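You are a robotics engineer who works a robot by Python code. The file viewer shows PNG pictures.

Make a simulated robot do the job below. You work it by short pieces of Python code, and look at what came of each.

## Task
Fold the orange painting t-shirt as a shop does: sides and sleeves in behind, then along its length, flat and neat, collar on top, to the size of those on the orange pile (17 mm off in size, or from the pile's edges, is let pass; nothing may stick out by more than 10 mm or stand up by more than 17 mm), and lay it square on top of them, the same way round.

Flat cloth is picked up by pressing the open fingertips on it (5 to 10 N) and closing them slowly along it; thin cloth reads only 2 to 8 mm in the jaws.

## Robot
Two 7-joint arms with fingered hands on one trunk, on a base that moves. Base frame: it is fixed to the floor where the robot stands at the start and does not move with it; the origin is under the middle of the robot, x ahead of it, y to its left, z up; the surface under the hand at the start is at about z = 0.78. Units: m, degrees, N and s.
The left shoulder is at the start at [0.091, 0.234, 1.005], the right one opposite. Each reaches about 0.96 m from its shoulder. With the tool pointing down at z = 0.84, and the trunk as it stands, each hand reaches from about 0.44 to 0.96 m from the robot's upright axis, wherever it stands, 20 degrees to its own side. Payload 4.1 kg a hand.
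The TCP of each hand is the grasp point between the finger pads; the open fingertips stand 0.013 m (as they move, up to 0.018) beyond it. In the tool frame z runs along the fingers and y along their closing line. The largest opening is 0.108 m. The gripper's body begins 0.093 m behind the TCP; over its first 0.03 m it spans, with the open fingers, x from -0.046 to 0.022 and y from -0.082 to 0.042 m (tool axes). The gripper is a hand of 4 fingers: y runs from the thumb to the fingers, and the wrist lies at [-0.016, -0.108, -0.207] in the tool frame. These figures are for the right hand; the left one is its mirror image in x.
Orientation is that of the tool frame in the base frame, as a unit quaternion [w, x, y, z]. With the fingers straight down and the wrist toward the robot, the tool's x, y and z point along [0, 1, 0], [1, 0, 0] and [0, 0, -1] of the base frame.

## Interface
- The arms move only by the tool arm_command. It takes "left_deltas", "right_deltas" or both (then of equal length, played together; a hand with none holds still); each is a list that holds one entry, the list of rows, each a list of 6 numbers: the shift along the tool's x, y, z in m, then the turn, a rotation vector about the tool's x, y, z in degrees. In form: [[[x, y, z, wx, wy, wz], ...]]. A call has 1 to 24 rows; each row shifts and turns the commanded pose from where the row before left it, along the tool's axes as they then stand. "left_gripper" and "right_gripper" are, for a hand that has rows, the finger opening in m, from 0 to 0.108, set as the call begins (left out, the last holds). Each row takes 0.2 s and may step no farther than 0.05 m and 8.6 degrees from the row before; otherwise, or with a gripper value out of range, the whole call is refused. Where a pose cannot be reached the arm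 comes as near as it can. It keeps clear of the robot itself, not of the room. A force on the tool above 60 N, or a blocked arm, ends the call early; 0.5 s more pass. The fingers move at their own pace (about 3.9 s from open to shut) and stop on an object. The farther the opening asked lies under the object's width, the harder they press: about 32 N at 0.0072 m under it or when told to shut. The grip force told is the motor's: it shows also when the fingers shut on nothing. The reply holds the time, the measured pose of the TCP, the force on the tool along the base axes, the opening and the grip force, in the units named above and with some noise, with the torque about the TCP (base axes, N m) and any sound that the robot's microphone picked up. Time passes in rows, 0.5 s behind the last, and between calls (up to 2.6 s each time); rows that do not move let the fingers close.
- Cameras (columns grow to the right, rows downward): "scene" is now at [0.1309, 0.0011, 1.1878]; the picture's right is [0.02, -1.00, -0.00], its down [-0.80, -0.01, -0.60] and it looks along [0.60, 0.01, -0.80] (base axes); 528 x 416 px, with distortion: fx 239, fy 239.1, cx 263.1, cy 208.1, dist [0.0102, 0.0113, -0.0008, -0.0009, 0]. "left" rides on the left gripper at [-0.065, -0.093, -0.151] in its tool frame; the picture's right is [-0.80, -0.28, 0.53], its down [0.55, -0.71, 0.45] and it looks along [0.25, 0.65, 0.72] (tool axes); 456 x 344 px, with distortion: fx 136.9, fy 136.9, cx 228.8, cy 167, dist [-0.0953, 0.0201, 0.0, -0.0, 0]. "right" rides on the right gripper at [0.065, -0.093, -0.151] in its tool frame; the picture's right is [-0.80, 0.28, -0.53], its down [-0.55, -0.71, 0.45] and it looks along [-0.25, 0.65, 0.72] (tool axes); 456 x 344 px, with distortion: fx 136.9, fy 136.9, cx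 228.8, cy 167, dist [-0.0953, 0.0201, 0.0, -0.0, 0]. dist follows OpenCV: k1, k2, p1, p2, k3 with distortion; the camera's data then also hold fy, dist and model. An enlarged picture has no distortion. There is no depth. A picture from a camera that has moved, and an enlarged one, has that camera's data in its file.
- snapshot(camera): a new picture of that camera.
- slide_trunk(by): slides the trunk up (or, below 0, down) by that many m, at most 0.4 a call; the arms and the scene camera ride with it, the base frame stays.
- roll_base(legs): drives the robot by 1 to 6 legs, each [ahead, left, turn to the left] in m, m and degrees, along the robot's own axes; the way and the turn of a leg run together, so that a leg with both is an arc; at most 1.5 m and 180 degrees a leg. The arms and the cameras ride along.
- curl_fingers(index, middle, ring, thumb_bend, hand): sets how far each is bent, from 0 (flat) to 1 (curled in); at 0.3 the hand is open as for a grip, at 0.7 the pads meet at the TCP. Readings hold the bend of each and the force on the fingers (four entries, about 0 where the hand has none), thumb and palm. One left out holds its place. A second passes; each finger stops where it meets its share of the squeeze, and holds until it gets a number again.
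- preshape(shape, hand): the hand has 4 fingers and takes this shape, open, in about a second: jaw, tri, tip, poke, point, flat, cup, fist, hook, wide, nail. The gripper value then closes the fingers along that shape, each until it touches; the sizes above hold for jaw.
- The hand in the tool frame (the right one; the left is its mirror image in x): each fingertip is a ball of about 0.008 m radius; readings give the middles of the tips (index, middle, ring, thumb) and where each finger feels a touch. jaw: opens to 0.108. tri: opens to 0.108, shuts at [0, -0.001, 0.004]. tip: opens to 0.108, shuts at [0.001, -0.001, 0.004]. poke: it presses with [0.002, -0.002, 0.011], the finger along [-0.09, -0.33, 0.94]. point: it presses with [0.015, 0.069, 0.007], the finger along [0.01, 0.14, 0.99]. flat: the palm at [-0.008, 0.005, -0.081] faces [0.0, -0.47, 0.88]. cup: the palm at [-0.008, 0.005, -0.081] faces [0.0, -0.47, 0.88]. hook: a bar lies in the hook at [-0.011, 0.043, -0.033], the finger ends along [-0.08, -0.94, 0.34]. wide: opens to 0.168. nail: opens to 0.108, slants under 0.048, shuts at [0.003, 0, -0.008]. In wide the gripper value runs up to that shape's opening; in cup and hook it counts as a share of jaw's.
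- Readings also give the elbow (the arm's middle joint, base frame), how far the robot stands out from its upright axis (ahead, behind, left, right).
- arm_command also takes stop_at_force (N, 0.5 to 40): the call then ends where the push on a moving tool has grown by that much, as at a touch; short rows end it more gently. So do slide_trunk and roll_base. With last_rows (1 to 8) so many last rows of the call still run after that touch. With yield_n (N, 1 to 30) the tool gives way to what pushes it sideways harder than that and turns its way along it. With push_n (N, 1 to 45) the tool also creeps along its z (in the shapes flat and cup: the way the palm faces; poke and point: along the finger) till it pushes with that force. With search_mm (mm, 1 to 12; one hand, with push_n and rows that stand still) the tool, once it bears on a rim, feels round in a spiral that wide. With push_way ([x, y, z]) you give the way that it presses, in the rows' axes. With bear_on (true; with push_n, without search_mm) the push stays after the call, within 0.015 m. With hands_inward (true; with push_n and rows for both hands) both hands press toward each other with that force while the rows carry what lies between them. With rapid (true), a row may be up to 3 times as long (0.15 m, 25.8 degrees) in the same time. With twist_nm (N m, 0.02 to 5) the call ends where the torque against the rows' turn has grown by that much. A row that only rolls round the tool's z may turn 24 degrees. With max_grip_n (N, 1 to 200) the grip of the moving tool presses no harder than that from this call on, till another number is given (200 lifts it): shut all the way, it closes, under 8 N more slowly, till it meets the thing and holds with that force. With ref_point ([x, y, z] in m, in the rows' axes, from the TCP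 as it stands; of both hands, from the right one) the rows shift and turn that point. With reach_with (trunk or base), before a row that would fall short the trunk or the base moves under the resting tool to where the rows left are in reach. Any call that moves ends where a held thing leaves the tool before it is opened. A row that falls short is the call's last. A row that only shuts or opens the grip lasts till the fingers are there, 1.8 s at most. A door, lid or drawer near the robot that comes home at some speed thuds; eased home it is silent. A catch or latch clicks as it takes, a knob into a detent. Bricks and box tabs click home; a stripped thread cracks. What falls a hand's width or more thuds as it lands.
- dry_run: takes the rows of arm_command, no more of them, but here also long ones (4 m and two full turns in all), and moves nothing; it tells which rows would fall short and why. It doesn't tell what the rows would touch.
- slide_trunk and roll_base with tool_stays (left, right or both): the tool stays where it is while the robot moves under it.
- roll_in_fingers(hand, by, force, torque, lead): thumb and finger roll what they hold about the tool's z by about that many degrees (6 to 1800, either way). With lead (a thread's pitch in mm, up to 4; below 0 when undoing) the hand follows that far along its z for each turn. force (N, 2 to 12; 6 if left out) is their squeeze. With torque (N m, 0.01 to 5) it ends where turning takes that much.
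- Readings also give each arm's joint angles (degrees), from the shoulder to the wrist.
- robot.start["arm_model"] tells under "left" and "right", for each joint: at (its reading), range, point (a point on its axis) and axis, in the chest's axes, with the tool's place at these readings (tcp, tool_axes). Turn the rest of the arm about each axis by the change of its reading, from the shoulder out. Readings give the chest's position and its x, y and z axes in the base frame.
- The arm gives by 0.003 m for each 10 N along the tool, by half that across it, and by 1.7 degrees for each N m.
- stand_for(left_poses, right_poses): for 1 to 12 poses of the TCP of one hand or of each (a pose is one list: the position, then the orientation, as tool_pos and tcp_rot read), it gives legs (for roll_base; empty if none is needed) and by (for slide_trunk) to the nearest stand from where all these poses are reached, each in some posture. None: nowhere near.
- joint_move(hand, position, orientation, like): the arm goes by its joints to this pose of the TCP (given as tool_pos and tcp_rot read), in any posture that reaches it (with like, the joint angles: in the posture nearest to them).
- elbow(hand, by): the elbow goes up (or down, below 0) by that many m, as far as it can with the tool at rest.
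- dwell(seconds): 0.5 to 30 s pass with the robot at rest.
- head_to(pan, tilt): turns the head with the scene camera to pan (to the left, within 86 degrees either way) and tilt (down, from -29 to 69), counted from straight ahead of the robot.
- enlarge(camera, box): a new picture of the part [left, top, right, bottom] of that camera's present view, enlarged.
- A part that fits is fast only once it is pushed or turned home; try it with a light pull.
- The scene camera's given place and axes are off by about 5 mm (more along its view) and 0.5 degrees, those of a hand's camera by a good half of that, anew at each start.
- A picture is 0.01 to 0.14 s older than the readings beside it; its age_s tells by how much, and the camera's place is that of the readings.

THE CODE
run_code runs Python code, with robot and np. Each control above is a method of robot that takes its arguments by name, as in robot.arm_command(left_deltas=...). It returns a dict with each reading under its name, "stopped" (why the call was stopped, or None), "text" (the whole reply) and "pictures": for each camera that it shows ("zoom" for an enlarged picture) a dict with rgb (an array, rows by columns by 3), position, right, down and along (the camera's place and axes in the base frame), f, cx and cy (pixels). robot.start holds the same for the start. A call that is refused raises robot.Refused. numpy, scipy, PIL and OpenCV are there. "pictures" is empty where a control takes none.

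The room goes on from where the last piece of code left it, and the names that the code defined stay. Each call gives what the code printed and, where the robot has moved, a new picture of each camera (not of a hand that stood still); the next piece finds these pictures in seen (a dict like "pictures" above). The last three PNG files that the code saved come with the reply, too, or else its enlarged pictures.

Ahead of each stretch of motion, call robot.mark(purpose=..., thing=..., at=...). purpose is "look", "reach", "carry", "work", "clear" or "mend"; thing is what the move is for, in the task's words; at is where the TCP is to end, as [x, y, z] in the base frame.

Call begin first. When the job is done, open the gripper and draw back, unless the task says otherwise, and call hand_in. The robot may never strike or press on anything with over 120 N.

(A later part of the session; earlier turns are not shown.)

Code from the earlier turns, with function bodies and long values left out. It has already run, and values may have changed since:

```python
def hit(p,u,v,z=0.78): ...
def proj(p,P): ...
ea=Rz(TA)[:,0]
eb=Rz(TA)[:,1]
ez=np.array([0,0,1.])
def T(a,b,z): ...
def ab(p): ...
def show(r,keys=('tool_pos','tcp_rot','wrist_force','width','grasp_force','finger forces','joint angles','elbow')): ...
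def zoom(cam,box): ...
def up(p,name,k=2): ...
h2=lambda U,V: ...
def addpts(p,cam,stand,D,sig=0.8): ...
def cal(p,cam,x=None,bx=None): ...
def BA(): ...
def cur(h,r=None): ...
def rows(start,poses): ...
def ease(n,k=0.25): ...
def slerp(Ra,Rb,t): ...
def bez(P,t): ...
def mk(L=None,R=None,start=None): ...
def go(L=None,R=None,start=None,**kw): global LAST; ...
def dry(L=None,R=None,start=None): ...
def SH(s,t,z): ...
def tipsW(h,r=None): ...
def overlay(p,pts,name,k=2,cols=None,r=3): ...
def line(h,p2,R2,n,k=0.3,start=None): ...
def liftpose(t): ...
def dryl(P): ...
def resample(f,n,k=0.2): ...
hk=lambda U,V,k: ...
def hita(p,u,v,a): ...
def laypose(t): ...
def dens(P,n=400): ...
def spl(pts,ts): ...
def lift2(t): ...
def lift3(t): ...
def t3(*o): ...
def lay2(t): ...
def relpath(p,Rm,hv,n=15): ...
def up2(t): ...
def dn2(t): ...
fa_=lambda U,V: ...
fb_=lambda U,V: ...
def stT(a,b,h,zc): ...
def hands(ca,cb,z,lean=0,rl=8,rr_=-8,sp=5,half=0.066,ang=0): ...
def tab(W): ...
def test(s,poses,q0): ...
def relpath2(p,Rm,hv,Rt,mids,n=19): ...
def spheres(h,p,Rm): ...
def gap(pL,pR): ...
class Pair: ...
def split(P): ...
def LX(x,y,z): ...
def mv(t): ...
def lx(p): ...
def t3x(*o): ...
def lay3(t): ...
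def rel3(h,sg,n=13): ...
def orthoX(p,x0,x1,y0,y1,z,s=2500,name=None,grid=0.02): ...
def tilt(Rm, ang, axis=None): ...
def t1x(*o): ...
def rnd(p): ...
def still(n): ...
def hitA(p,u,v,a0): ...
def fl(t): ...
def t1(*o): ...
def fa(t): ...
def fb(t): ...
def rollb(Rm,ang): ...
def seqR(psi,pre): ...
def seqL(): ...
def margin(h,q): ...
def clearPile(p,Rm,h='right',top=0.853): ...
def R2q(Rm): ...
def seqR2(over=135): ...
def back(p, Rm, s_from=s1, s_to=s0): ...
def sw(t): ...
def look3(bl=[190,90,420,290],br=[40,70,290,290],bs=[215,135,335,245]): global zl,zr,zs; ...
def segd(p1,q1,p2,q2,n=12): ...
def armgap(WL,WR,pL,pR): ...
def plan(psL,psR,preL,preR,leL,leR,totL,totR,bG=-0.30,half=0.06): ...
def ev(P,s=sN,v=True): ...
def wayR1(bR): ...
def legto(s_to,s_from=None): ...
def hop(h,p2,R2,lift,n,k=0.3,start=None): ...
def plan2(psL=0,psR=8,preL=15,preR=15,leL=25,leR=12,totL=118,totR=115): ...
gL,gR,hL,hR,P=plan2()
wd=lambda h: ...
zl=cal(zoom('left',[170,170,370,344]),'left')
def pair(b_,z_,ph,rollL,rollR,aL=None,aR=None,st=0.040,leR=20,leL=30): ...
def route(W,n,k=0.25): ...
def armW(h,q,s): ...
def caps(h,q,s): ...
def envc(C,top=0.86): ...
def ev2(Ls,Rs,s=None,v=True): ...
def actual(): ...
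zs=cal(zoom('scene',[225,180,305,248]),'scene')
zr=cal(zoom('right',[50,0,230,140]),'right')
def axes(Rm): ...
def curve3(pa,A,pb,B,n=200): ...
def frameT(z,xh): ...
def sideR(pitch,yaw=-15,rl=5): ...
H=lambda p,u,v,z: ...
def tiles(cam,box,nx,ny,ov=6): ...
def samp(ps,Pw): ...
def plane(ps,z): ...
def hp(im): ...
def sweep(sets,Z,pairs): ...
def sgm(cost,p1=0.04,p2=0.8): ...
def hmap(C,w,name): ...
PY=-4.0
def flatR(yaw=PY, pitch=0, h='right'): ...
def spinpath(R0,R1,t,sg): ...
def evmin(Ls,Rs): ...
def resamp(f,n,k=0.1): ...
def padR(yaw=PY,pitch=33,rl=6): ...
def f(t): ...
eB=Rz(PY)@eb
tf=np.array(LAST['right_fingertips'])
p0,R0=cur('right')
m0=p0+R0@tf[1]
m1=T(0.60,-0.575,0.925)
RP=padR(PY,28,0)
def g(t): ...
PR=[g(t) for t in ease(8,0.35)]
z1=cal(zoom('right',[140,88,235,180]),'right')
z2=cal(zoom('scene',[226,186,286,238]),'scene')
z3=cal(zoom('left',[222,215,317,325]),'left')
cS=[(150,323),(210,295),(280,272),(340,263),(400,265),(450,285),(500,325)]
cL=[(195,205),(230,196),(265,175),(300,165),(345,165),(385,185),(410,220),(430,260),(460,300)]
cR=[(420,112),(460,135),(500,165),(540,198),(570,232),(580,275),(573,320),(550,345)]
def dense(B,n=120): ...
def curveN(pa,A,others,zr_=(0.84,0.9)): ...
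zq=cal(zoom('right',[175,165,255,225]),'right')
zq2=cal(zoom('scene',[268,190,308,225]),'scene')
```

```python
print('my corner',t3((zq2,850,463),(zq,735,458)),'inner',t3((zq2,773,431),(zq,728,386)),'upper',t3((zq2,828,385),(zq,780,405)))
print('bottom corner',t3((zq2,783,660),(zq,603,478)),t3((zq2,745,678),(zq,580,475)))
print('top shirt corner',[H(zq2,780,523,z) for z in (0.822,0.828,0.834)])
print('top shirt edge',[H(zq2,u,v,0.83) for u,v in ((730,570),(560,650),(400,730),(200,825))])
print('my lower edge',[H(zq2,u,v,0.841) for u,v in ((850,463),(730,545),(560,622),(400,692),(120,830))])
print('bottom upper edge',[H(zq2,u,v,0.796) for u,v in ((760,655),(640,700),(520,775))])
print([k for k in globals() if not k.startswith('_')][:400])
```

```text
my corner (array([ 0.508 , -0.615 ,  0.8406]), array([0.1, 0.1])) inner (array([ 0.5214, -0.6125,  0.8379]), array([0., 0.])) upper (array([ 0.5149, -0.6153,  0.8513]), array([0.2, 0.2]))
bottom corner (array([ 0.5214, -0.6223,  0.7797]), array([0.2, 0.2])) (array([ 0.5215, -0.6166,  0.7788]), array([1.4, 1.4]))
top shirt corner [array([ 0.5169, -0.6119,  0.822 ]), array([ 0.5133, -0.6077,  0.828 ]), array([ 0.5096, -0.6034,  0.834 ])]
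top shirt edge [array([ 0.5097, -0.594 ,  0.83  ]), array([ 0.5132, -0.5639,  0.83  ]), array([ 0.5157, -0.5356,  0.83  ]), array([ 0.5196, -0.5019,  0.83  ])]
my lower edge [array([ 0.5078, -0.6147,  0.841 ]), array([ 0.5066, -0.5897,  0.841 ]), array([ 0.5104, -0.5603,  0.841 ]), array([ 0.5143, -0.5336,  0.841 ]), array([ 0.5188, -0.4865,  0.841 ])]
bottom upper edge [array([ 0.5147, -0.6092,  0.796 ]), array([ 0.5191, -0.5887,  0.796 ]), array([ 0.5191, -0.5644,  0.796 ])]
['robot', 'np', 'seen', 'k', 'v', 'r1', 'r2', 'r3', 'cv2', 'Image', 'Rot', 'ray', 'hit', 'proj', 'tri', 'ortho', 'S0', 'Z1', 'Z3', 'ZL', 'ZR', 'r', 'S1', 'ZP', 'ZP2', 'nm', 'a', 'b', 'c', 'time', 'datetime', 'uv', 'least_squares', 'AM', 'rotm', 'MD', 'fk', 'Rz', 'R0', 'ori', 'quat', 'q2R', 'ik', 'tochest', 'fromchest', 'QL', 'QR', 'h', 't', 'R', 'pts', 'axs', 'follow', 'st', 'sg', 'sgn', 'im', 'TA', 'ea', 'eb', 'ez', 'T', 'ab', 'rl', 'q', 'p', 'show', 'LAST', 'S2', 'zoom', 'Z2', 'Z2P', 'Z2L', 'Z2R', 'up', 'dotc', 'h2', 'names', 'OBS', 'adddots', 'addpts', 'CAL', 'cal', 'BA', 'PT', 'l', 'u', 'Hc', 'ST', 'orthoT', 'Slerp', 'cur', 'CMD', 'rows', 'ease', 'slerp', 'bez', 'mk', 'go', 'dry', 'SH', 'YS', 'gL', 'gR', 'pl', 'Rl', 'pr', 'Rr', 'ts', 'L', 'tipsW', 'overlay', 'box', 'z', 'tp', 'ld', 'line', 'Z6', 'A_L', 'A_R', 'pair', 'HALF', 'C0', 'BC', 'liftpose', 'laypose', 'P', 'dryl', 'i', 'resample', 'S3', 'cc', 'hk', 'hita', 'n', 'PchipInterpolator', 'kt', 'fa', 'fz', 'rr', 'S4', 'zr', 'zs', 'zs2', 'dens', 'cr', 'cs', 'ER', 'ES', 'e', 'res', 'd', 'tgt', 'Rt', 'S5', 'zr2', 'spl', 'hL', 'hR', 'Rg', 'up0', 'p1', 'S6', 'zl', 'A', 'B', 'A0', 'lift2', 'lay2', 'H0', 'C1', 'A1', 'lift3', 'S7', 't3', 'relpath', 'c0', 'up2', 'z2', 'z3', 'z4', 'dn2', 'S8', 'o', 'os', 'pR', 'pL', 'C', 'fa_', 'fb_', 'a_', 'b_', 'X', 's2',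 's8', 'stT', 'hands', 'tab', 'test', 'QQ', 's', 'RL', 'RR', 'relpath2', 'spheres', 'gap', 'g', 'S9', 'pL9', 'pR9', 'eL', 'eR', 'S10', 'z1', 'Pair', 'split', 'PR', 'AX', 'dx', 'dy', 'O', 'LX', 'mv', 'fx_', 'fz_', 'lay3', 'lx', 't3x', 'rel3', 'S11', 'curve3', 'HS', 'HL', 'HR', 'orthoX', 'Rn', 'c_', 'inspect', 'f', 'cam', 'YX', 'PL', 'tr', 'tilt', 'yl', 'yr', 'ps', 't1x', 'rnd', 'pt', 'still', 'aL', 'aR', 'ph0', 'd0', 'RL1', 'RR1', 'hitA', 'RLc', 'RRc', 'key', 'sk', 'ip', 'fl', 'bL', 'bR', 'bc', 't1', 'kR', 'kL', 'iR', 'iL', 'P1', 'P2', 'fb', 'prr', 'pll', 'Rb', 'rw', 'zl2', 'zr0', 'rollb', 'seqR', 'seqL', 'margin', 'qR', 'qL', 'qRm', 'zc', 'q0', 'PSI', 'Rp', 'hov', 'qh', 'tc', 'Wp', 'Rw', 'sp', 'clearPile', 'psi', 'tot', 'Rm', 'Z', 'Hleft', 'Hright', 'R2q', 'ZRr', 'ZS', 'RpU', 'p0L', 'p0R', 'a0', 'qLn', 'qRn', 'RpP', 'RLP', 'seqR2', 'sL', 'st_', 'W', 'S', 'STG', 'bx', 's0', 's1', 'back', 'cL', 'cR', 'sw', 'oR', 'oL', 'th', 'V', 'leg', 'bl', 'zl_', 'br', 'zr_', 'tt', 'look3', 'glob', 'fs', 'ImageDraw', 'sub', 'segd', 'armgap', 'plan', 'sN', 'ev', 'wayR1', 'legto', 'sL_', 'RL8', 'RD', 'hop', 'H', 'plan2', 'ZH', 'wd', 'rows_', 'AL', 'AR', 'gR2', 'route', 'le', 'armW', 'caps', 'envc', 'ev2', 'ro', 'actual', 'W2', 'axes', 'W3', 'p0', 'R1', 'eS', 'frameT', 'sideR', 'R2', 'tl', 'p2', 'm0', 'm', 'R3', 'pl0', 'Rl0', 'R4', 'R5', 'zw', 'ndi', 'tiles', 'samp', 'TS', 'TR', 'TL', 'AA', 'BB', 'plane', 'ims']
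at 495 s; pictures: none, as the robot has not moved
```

```python
RJ=padR(PY,28,0);print(axes(RJ))
PR=line('right',T(0.600,-0.551,0.915),RJ,7)
evmin([cur('left')]*len(PR),PR)
robot.mark(purpose="reach",thing="orange painting t-shirt",at=[float(x) for x in PR[-1][0]])
r=go(None,PR)
r=robot.preshape(shape='jaw',hand='right');LAST=r;show(r);actual()
print(np.array(r['right_fingertips']),np.array([ab(x) for x in tipsW('right')]).round(4).tolist())
```

```text
[[0.07, 1.0, -0.0], [1.0, -0.07, 0.0], [0.0, -0.0, -1.0]]
l err 0.0 min margin,tb,pl,wl,hand [57.     0.095  0.185  0.063  0.095]
r err 0.0 min margin,tb,pl,wl,hand [37.     0.22   0.179  0.052  0.122]
gap 0.151
t 496.5 stopped None base [0.014, -0.0807, -46.2] chest [0.0185, -0.0819, 1.2399]
left {'tool_pos': [0.6525, -0.4861, 0.9251], 'tcp_rot': [0.326, 0.68, 0.325, -0.57], 'wrist_force': [-2.7, -3.8, 2.0], 'width': 0.0246, 'grasp_force': 0.1, 'finger forces': [0.0, 0.0, 0.0, 0.1, 0.1, 0.0], 'joint angles': [29.7, 44.3, -49.0, 80.4, 19.9, 14.5, 114.3], 'elbow': [0.543, 0.051, 1.006]}
right {'tool_pos': [0.5139, -0.6323, 0.9145], 'tcp_rot': [-0.002, 0.779, 0.627, 0.0], 'wrist_force': [-1.7, 1.3, 0.0], 'width': 0.1038, 'grasp_force': 0.0, 'finger forces': [0.0, 0.0, 0.1, 0.0, 0.0, 0.0], 'joint angles': [51.2, 19.9, -41.0, 84.4, 37.8, -71.8, 19.6], 'elbow': [0.075, -0.575, 1.035]}
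  >> right joints allow a turn about the tool's z of: [120.0, -70.0]
right off mm [ 0.8  0.4 -0.5] deg [0.2 0.2 0.1]
t 497.4 stopped None base [0.014, -0.0807, -46.2] chest [0.0185, -0.0818, 1.2399]
left {'tool_pos': [0.6526, -0.486, 0.9251], 'tcp_rot': [0.326, 0.68, 0.325, -0.57], 'wrist_force': [-2.3, -3.2, 2.3], 'width': 0.0246, 'grasp_force': 0.1, 'finger forces': [0.0, 0.1, 0.1, 0.1, 0.0, 0.0], 'joint angles': [29.7, 44.3, -49.0, 80.3, 19.9, 14.6, 114.3], 'elbow': [0.543, 0.051, 1.006]}
right {'tool_pos': [0.5138, -0.6321, 0.9145], 'tcp_rot': [-0.001, 0.779, 0.627, 0.0], 'wrist_force': [-2.0, 1.4, 0.1], 'width': 0.1064, 'grasp_force': 0.0, 'finger forces': [0.0, 0.1, 0.1, 0.1, 0.1, 0.0], 'joint angles': [51.1, 19.9, -41.1, 84.5, 37.7, -71.8, 19.7], 'elbow': [0.074, -0.575, 1.035]}
left table 0.065 pile 0.183 wall 0.064 tcp [ 0.7166 -0.3855  0.9251]
right table 0.186 pile 0.183 wall 0.142 tcp [ 0.6006 -0.5503  0.9145]
[[ 0.0086  0.0624  0.0031]
 [-0.0095  0.0631  0.0036]
 [-0.0281  0.0688 -0.0015]
 [-0.0074 -0.0577  0.0033]] [[0.6635, -0.546, 0.9113], [0.6629, -0.5641, 0.9108], [0.6673, -0.583, 0.9159], [0.5426, -0.5537, 0.9113]]
at 497 s; pictures: scene, right
```

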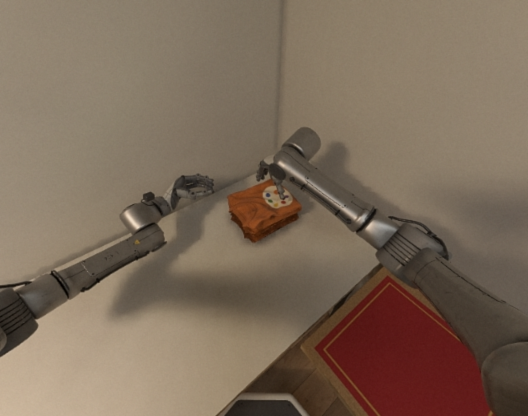

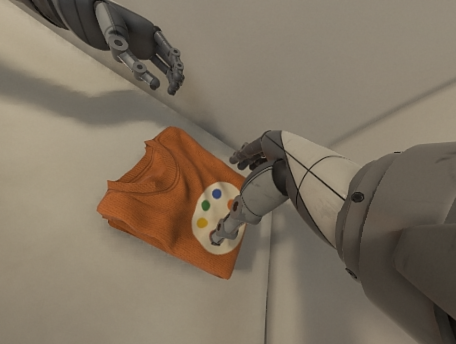

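```python
p0,R0=cur('right')
PR=line('right',T(0.599,-0.547,0.860),RJ,6,0.35);PR+=[PR[-1]]*2
robot.mark(purpose="work",thing="orange painting t-shirt",at=[float(x) for x in PR[-1][0]])
r=go(None,PR);print(r.get('right_mean force'),np.array([ab(x) for x in tipsW('right')]).round(4).tolist())
look3(bl=[205,190,345,330],br=[90,90,290,290],bs=[220,170,310,245])
```

```text
t 499.5 stopped None base [0.014, -0.0808, -46.2] chest [0.0177, -0.081, 1.2399]
left {'tool_pos': [0.6523, -0.4858, 0.9253], 'tcp_rot': [0.326, 0.68, 0.325, -0.57], 'wrist_force': [-1.8, -2.9, 2.7], 'width': 0.0246, 'grasp_force': 0.1, 'finger forces': [0.0, 0.0, 0.0, 0.0, 0.0, 0.0], 'joint angles': [29.7, 44.2, -49.1, 80.2, 19.9, 14.7, 114.3], 'elbow': [0.543, 0.051, 1.006]}
right {'tool_pos': [0.5138, -0.6285, 0.8634], 'tcp_rot': [0.005, 0.779, 0.627, 0.003], 'wrist_force': [-2.3, 1.2, 7.1], 'width': 0.1056, 'grasp_force': 0.0, 'finger forces': [0.0, 0.1, 0.1, 0.1, 0.0, 0.1], 'joint angles': [47.7, 18.3, -42.8, 80.9, 34.5, -65.6, 18.6], 'elbow': [0.067, -0.561, 1.013]}
  >> right joints allow a turn about the tool's z of: [110.0, -70.0]
right off mm [1.1 0.1 3.4] deg [-0.2 -0.6  0.1]
[-1.95, 0.97, 7.13] [[0.6623, -0.5423, 0.8598], [0.6624, -0.5605, 0.8605], [0.6591, -0.578, 0.8643], [0.5377, -0.5502, 0.8612]]
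at 500 s; pictures: scene, right, zl.png, zr.png, zs.png
```

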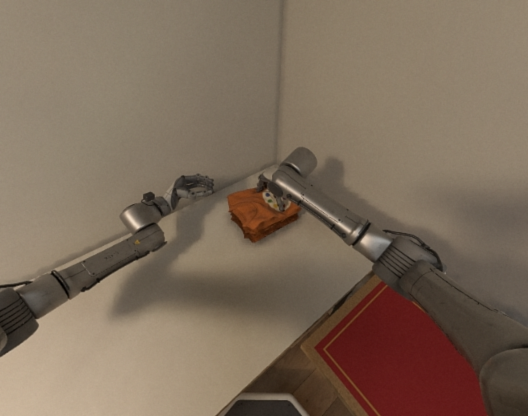

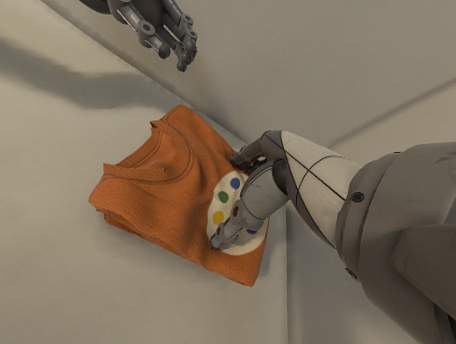

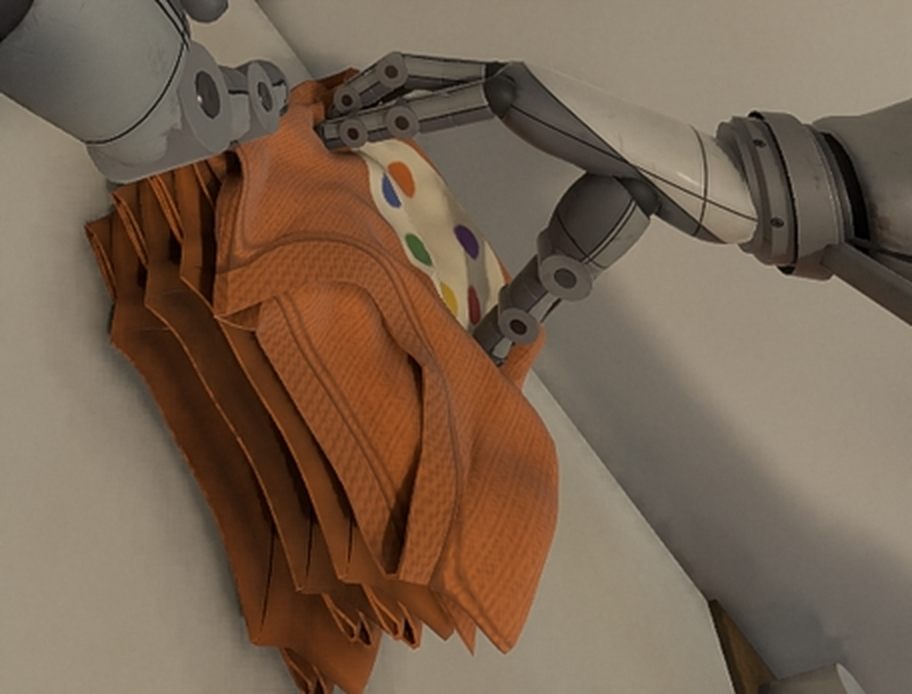

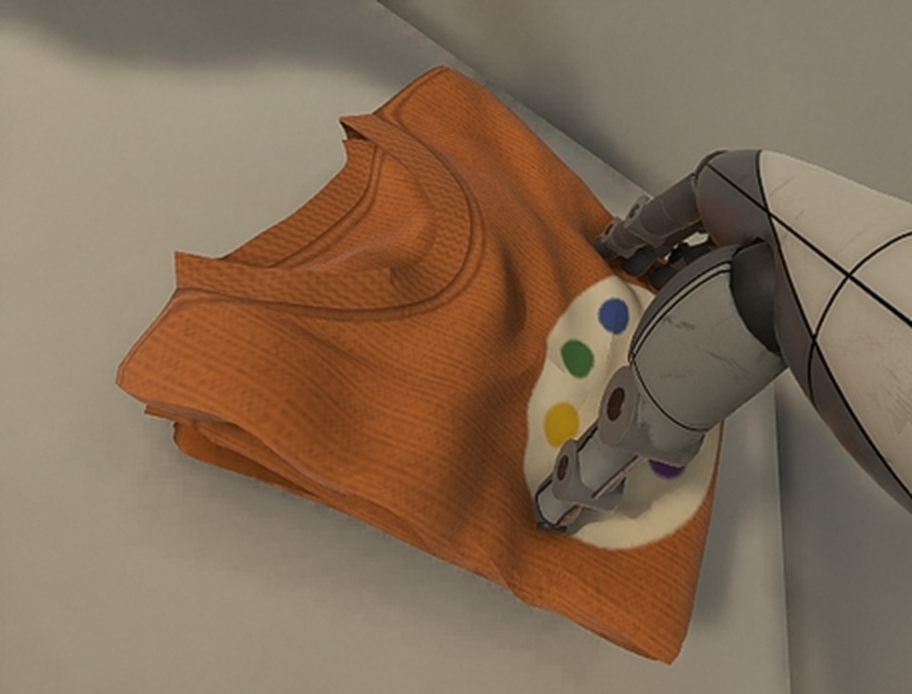

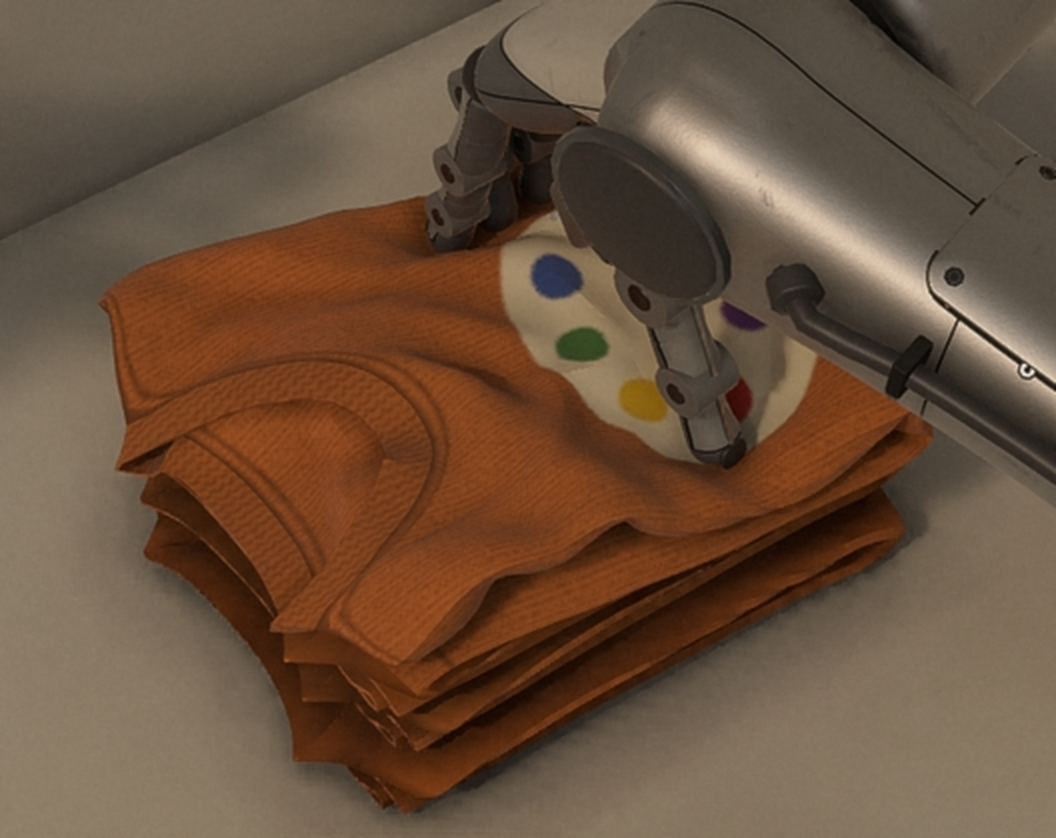

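```python
p0,R0=cur('right')
PR=[(p0+ez*0.0012,R0)]+[(p0+ez*0.0015-eB*0.012*t,R0) for t in ease(6,0.3)];PR+=[PR[-1]]*2
robot.mark(purpose="work",thing="orange painting t-shirt",at=[float(x) for x in PR[-1][0]])
r=go(None,PR);print(r.get('right_mean force'),np.array([ab(x) for x in tipsW('right')]).round(4).tolist())
look3(bl=[205,190,345,330],br=[90,90,290,290],bs=[220,170,310,245])
```

```text
t 501.8 stopped None base [0.014, -0.0808, -46.2] chest [0.018, -0.0807, 1.2399]
left {'tool_pos': [0.6525, -0.4857, 0.9253], 'tcp_rot': [0.326, 0.68, 0.325, -0.57], 'wrist_force': [-1.6, -2.9, 3.6], 'width': 0.0246, 'grasp_force': 0.1, 'finger forces': [0.0, 0.0, 0.0, 0.0, 0.0, 0.0], 'joint angles': [29.7, 44.2, -49.1, 80.2, 19.9, 14.6, 114.3], 'elbow': [0.543, 0.051, 1.006]}
right {'tool_pos': [0.5116, -0.6386, 0.8642], 'tcp_rot': [0.004, 0.777, 0.63, 0.004], 'wrist_force': [-0.2, 3.8, 4.8], 'width': 0.0977, 'grasp_force': 0.1, 'finger forces': [0.1, 0.0, 0.0, 0.0, 0.0, 0.1], 'joint angles': [48.0, 19.0, -42.3, 80.1, 36.0, -65.1, 17.0], 'elbow': [0.066, -0.565, 1.016]}
  >> right joints allow a turn about the tool's z of: [110.0, -60.0]
right off mm [ 0.4  1.6 -0.7] deg [ 0.2 -0.   0.4]
[-0.08, 3.73, 4.39] [[0.6533, -0.5519, 0.859], [0.6587, -0.5709, 0.8605], [0.6586, -0.5879, 0.8651], [0.5414, -0.5601, 0.8621]]
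at 503 s; pictures: scene, right, zl.png, zr.png, zs.png
```

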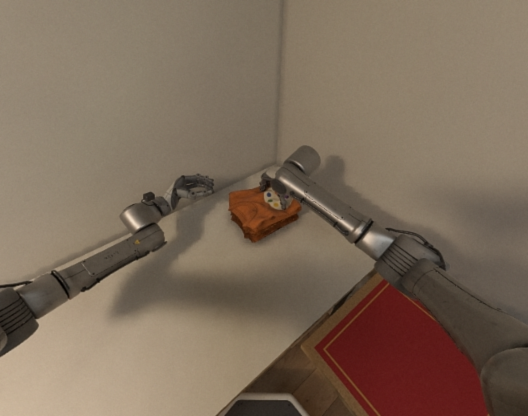

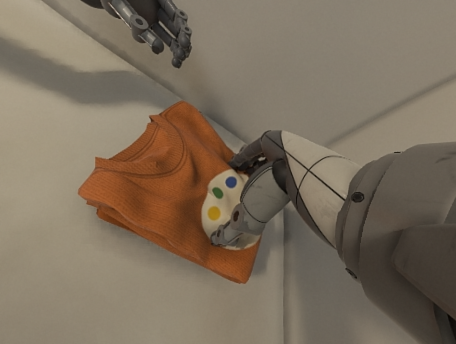

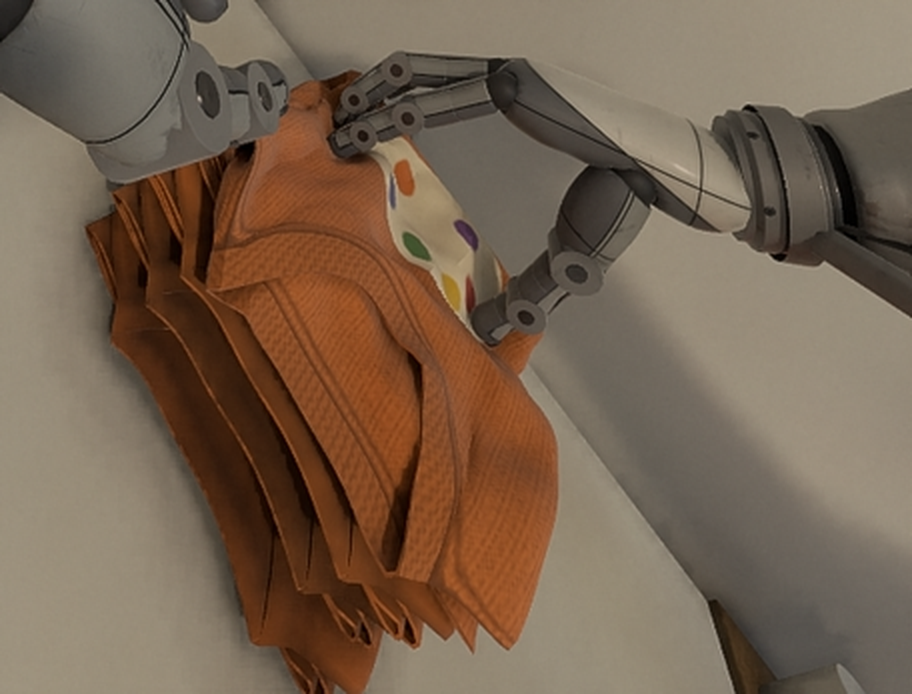

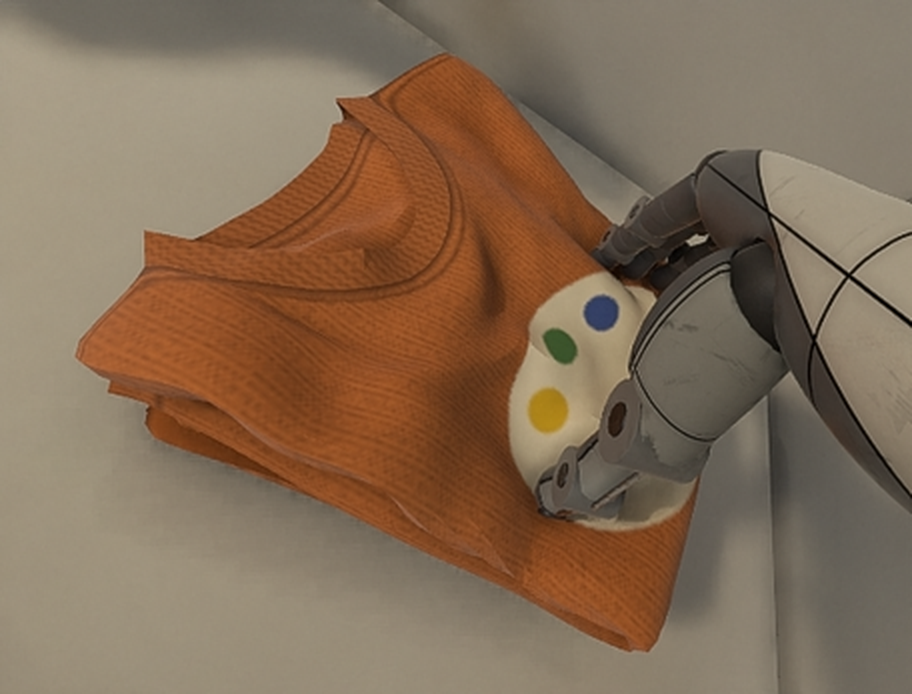

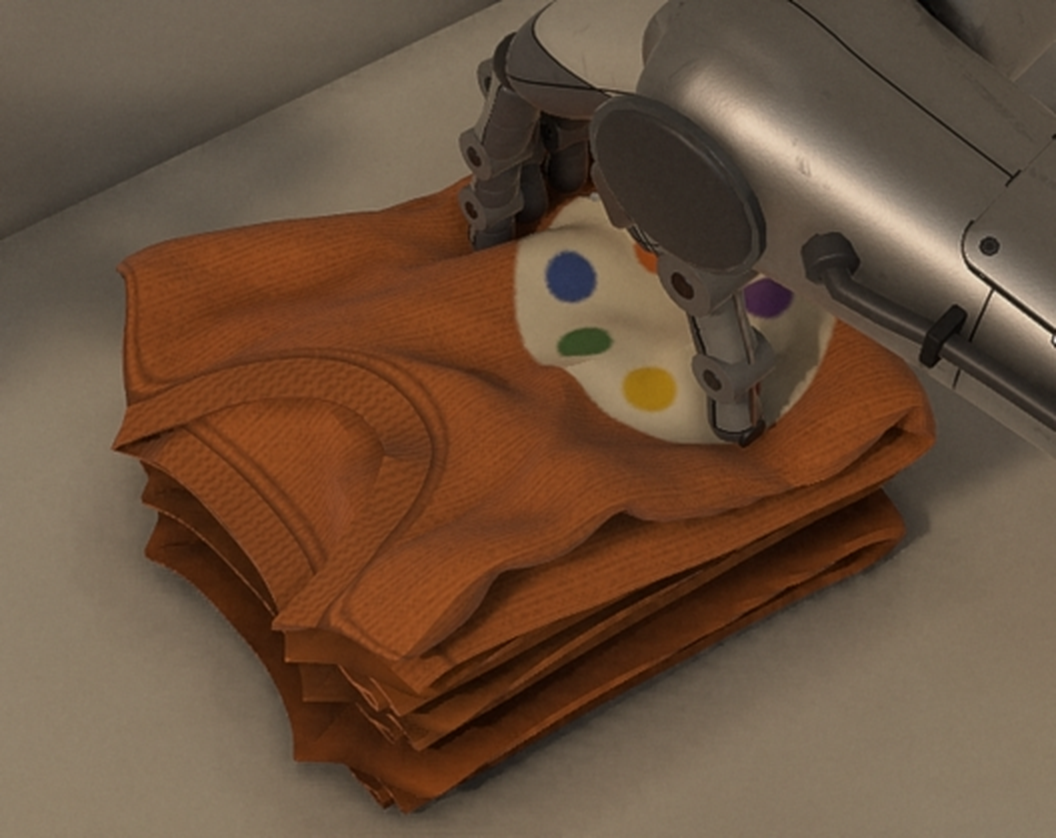

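```python
p0,R0=cur('right')
PR=[(p0+ez*0.001,R0)]*3+[(p0+ez*(0.001+0.06*t)+(-ea*0.03-eb*0.012)*t**3,R0) for t in ease(7,0.35)]
robot.mark(purpose="clear",thing="orange painting t-shirt",at=[float(x) for x in PR[-1][0]])
r=go(None,PR,right_gripper=0.108);actual();print(np.array([ab(x) for x in tipsW('right')]).round(4).tolist())
look3(bl=[205,190,345,330],br=[90,90,290,290],bs=[220,170,310,245])
```

```text
t 505.6 stopped None base [0.014, -0.0807, -46.2] chest [0.0182, -0.0819, 1.2399]
left {'tool_pos': [0.6525, -0.4861, 0.9252], 'tcp_rot': [0.326, 0.68, 0.325, -0.57], 'wrist_force': [-1.5, -1.7, 2.4], 'width': 0.0246, 'grasp_force': 0.1, 'finger forces': [0.1, 0.1, 0.0, 0.0, 0.1, 0.0], 'joint angles': [29.7, 44.3, -49.1, 80.3, 19.9, 14.6, 114.3], 'elbow': [0.543, 0.051, 1.006]}
right {'tool_pos': [0.4792, -0.6477, 0.9226], 'tcp_rot': [0.0, 0.779, 0.627, 0.0], 'wrist_force': [-1.4, 2.1, 0.0], 'width': 0.105, 'grasp_force': 0.0, 'finger forces': [0.0, 0.0, 0.1, 0.0, 0.0, 0.1], 'joint angles': [48.4, 23.9, -38.9, 90.5, 39.1, -74.0, 18.9], 'elbow': [0.044, -0.588, 1.029]}
  >> right joints allow a turn about the tool's z of: [130.0, -80.0]
right off mm [-1.  -1.6 -2.6] deg [ 0.1  0.6 -0.4]
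left table 0.064 pile 0.183 wall 0.064 tcp [ 0.7165 -0.3856  0.9252]
right table 0.181 pile 0.192 wall 0.125 tcp [ 0.5687 -0.5707  0.9226]
[[0.6301, -0.5659, 0.9189], [0.63, -0.5849, 0.919], [0.6277, -0.6021, 0.9228], [0.5074, -0.5739, 0.9208]]
at 506 s; pictures: scene, right, zl.png, zr.png, zs.png
```

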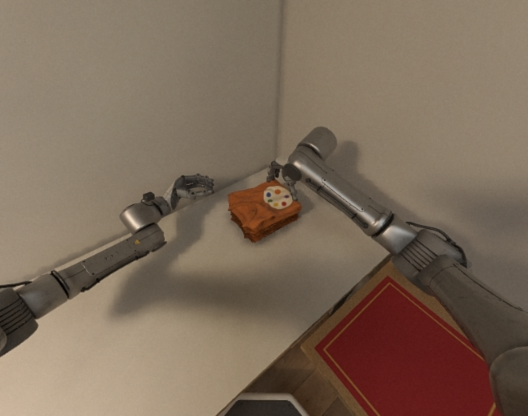

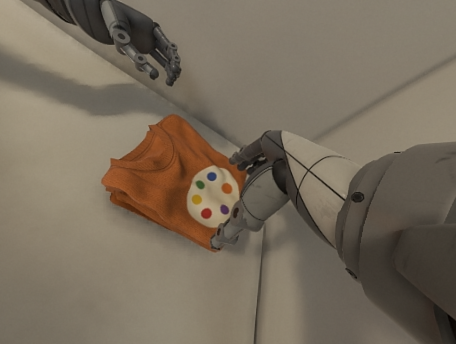

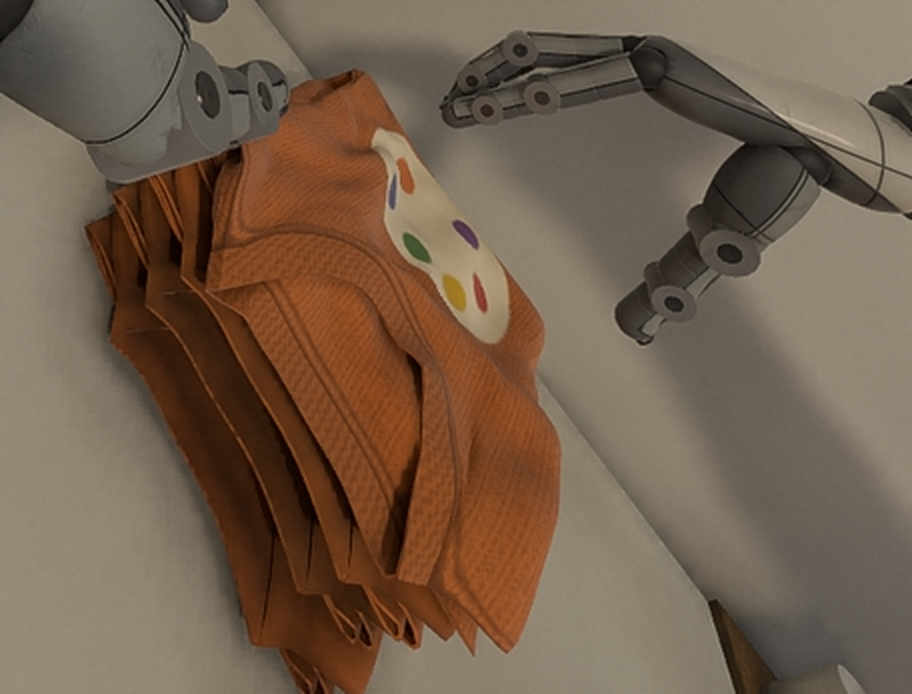

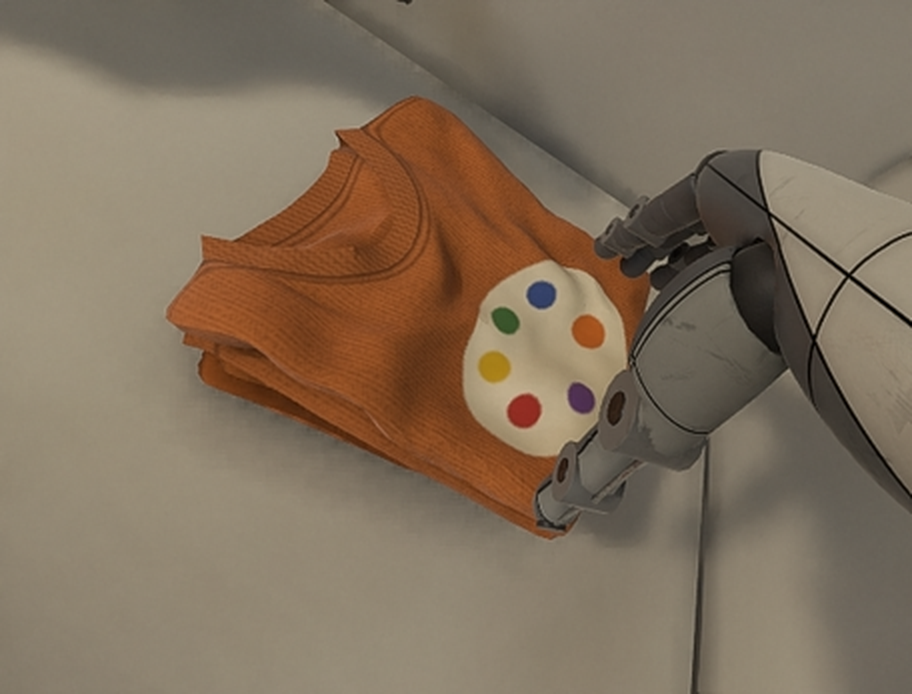

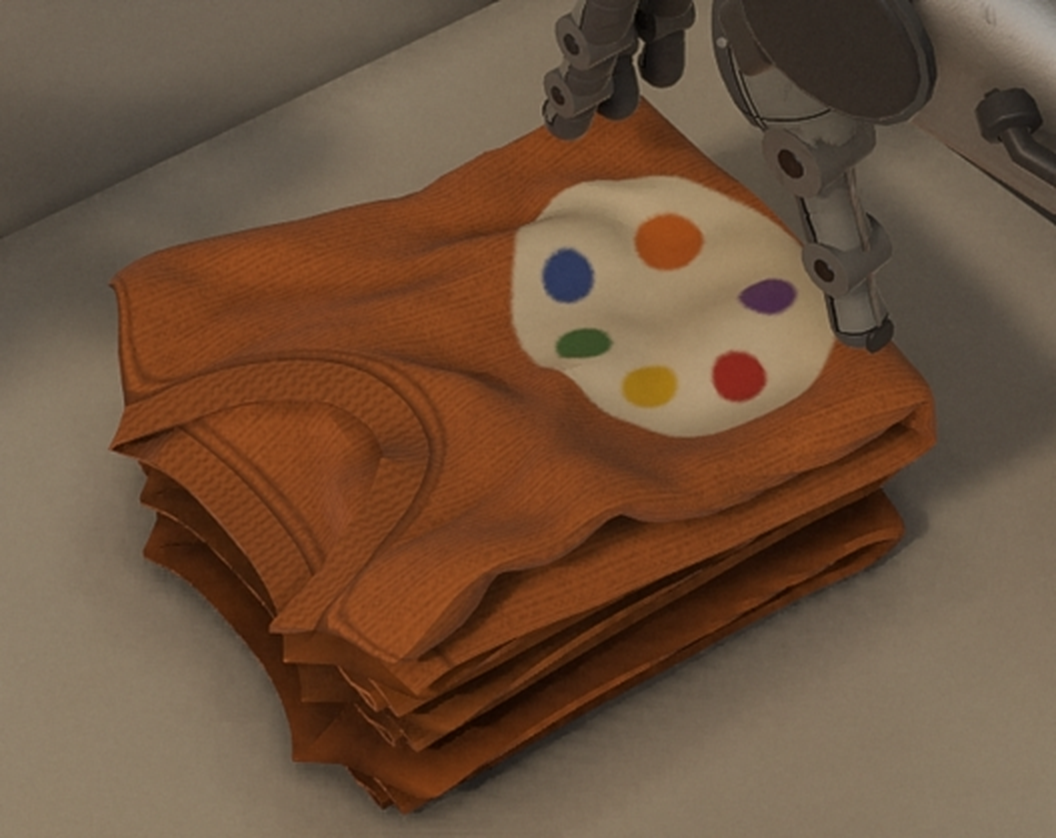

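```python
print('far tip',t3((zs,111,448),(zl,206,287),(zr,335,130)),'near tip',t3((zs,271,629),(zl,390,575),(zr,202,236)))
print('near shoulder',t3((zs,402,657),(zl,509,652),(zr,167,318)),'far shoulder',t3((zs,110,286),(zl,226,152)))
print('edge peak',t3((zs,622,515),(zr,372,408)),t3((zs,622,515),(zl,558,435)))
for nm,a_,b_,c_ in (('orange',(669,241),(588,331),(407,176)),('purple',(768,296),(581,398),(465,234)),('red',(739,376),(524,411),(480,292)),('blue',(568,275),(541,294),(393,191)),('green',(584,343),(505,320),(416,247)),('yellow',(650,386),(494,367),(455,293))):
    print(nm,t3(*[(p,*x) for p,x in ((zs,a_),(zr,b_),(zl,c_)) if x]))
z1=cal(zoom('right',[100,110,245,255]),'right');up(z1,'a.png',2)
z3=cal(zoom('left',[220,198,285,255]),'left');up(z3,'c.png',2)
z2=cal(zoom('scene',[226,175,286,215]),'scene');up(z2,'b.png',2)
```

```text
far tip (array([ 0.6582, -0.4057,  0.8472]), array([0.7, 1.1, 1.7])) near tip (array([ 0.5654, -0.4037,  0.8507]), array([0.9, 0.5, 1. ]))
near shoulder (array([ 0.5265, -0.4217,  0.8604]), array([1. , 1.5, 1.2])) far shoulder (array([ 0.6906, -0.4286,  0.8727]), array([3.8, 3.8]))
edge peak (array([ 0.5256, -0.5032,  0.8658]), array([1.1, 1.1])) (array([ 0.52  , -0.4974,  0.8793]), array([2.8, 2.8]))
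orange (array([ 0.6118, -0.5917,  0.8628]), array([0.2, 1.2, 1.1]))
purple (array([ 0.5685, -0.5963,  0.8681]), array([0.3, 1. , 1. ]))
red (array([ 0.5504, -0.5688,  0.8641]), array([0.4, 0.9, 0.6]))
blue (array([ 0.6175, -0.5544,  0.8648]), array([0.2, 1. , 0.9]))
green (array([ 0.5928, -0.5414,  0.8616]), array([0.3, 0.9, 0.7]))
yellow (array([ 0.5651, -0.5456,  0.8622]), array([0.5, 1.2, 0.9]))
at 506 s; pictures: a.png, c.png, b.png
```

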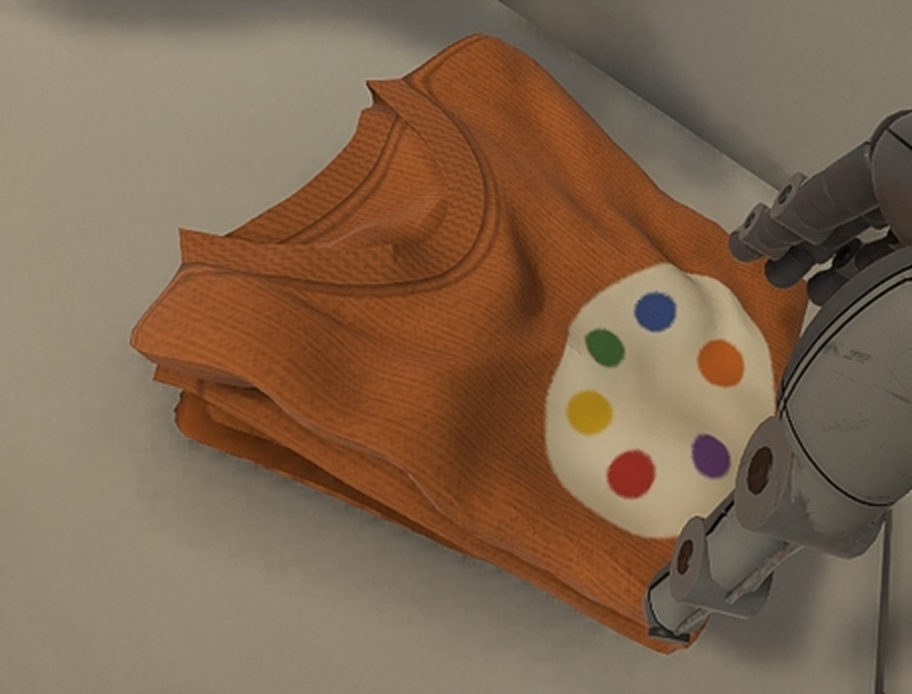

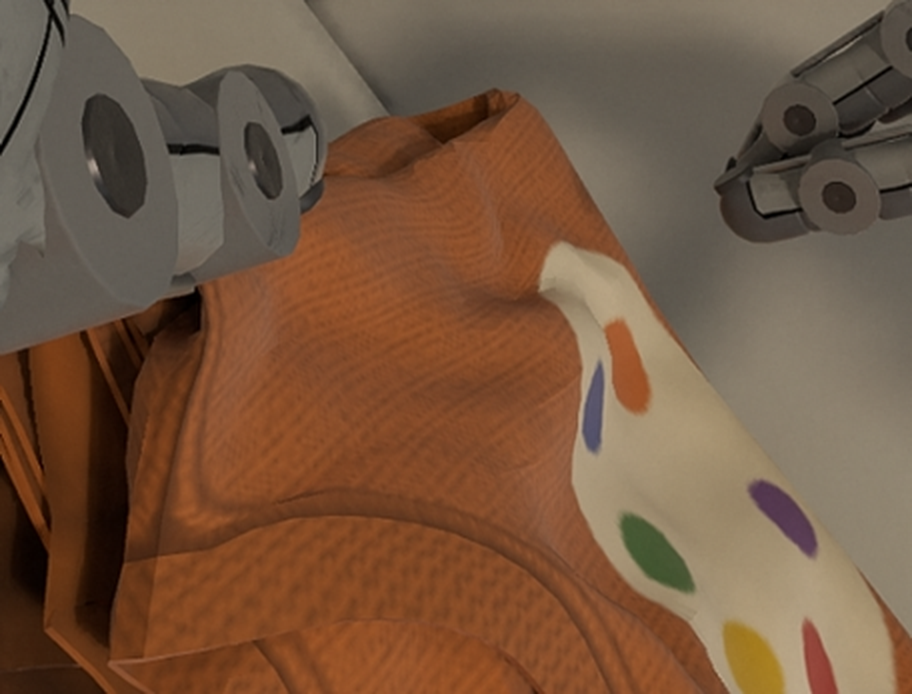

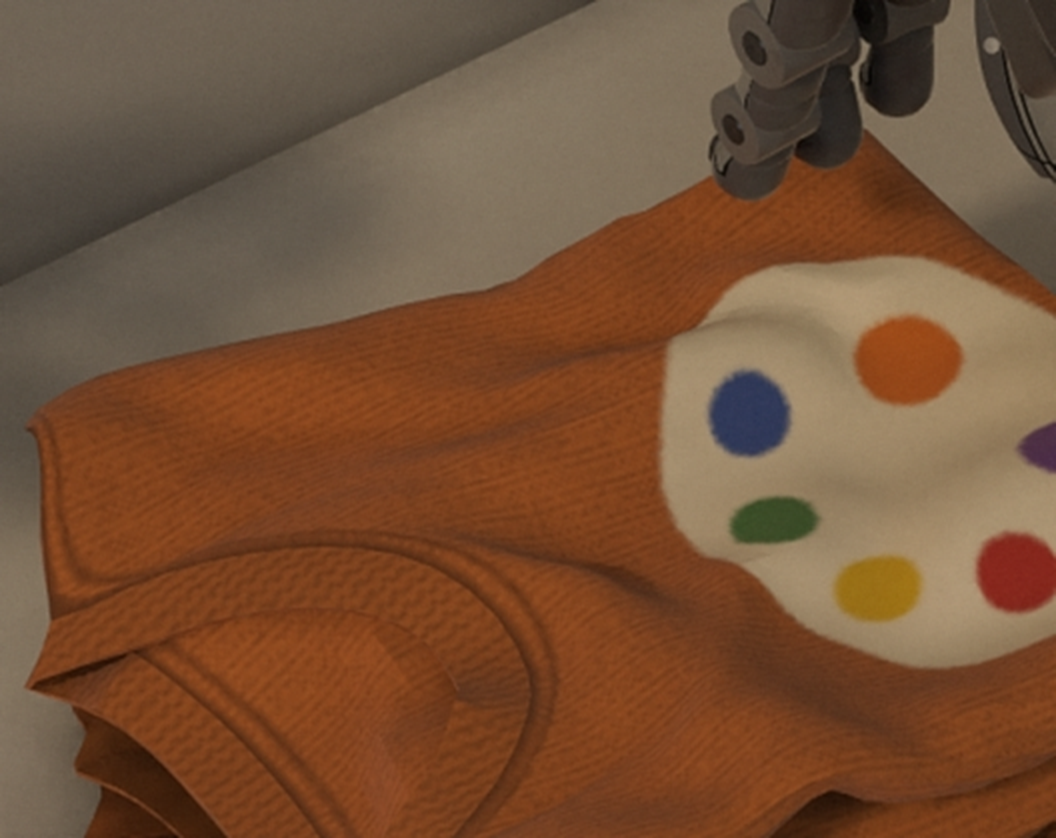

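```python
pl0,Rl0=cur('left');p0,R0=cur('right');n=12
RLh=rollb(tilt(gL,-25),45)
PL=[(bez([pl0,pl0+ez*0.05,T(0.70,-0.37,1.01),T(0.70,-0.37,1.02)],t),slerp(Rl0,RLh,t)) for t in ease(n,0.3)]
PR=[(bez([p0,p0+ez*0.03,T(0.50,-0.56,0.97),T(0.47,-0.555,0.975)],t),slerp(R0,padR(PY,12,0),t)) for t in ease(n,0.3)]
evmin(PL,PR);rr=robot.dry_run(**mk(PL,PR));print(rr['text'])
print('cam',ab(PL[-1][0]+RLh@np.array([-0.065,-0.093,-0.151])).round(3),'max a',max(ab(p+Rm@np.array(c))[0] for p,Rm in PL for c in ([0,0.078,0.0],[0,0.078,-0.06],[0.05,0.06,-0.1])))
```

```text
l err 0.0 min margin,tb,pl,wl,hand [35.     0.102  0.187  0.064  0.101]
r err 0.0 min margin,tb,pl,wl,hand [23.     0.24   0.191  0.036  0.139]
gap 0.186
every row is in reach
left fingertips at the last pose, as now bent (base frame): [[0.65, -0.484, 1.016], [0.655, -0.469, 1.007], [0.661, -0.454, 1.001], [0.619, -0.46, 1.022]]
right fingertips at the last pose, as now bent (base frame): [[0.443, -0.622, 0.988], [0.44, -0.641, 0.988], [0.436, -0.657, 0.992], [0.325, -0.612, 0.956]]
cam [ 0.661 -0.331  1.201] max a 0.8199974192017047
at 506 s; pictures: scene
```

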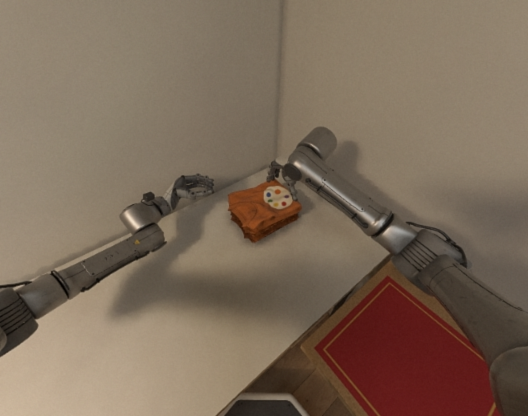

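```python
PL=[(bez([pl0,pl0+ez*0.04-ea*0.005,T(0.705,-0.38,0.99),T(0.705,-0.38,1.0)],t),slerp(Rl0,RLh,t)) for t in ease(n,0.3)]
PR=[(bez([p0,p0+ez*0.03,T(0.50,-0.55,0.965),T(0.475,-0.54,0.97)],t),slerp(R0,padR(PY,12,0),t)) for t in ease(n,0.3)]
evmin(PL,PR);rr=robot.dry_run(**mk(PL,PR));print(rr['text'][:30])
robot.mark(purpose="clear",thing="orange painting t-shirt",at=[float(x) for x in PL[-1][0]])
r=go(PL,PR);actual()
look3(bl=[220,170,380,330],br=[100,100,260,260],bs=[220,170,310,245])
print(ab(zl['position']).round(3),ab(zr['position']).round(3))
```

```text
l err 0.0 min margin,tb,pl,wl,hand [38.     0.101  0.186  0.064  0.1  ]
r err 0.0 min margin,tb,pl,wl,hand [23.     0.231  0.191  0.04   0.139]
gap 0.186
every row is in reach
left fin
t 508.4 stopped None base [0.014, -0.0807, -46.2] chest [0.0178, -0.0819, 1.2397]
left {'tool_pos': [0.6418, -0.4788, 1.0007], 'tcp_rot': [0.045, 0.785, 0.54, -0.3], 'wrist_force': [1.3, 1.6, 0.8], 'width': 0.0246, 'grasp_force': 0.1, 'finger forces': [0.1, 0.0, 0.0, 0.0, 0.0, 0.0], 'joint angles': [81.9, 63.8, -95.0, 106.3, 59.3, -38.7, 113.6], 'elbow': [0.628, -0.008, 1.293]}
right {'tool_pos': [0.3903, -0.6036, 0.9703], 'tcp_rot': [0.109, 0.77, 0.622, 0.086], 'wrist_force': [-2.7, 1.7, 0.1], 'width': 0.105, 'grasp_force': 0.1, 'finger forces': [0.1, 0.1, 0.0, 0.0, 0.1, 0.1], 'joint angles': [31.5, 31.7, -33.3, 120.7, 28.7, -71.2, 24.8], 'elbow': [-0.071, -0.575, 0.974]}
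  >> left joints allow a turn about the tool's z of: [140.0, -130.0]
  >> right joints allow a turn about the tool's z of: [90.0, -220.0]
left off mm [-0.1  0.1  0.7] deg [-0.2 -0.1 -0.2]
right off mm [-0.7 -0.   0.3] deg [-0.2  0.1  0.2]
left table 0.328 pile 0.284 wall 0.097 tcp [ 0.7049 -0.3799  1.0007]
right table 0.125 pile 0.257 wall 0.121 tcp [ 0.4743 -0.5401  0.9703]
[ 0.667 -0.34   1.181] [ 0.346 -0.465  1.089]
at 508 s; pictures: scene, right, left, zl.png, zr.png, zs.png
```

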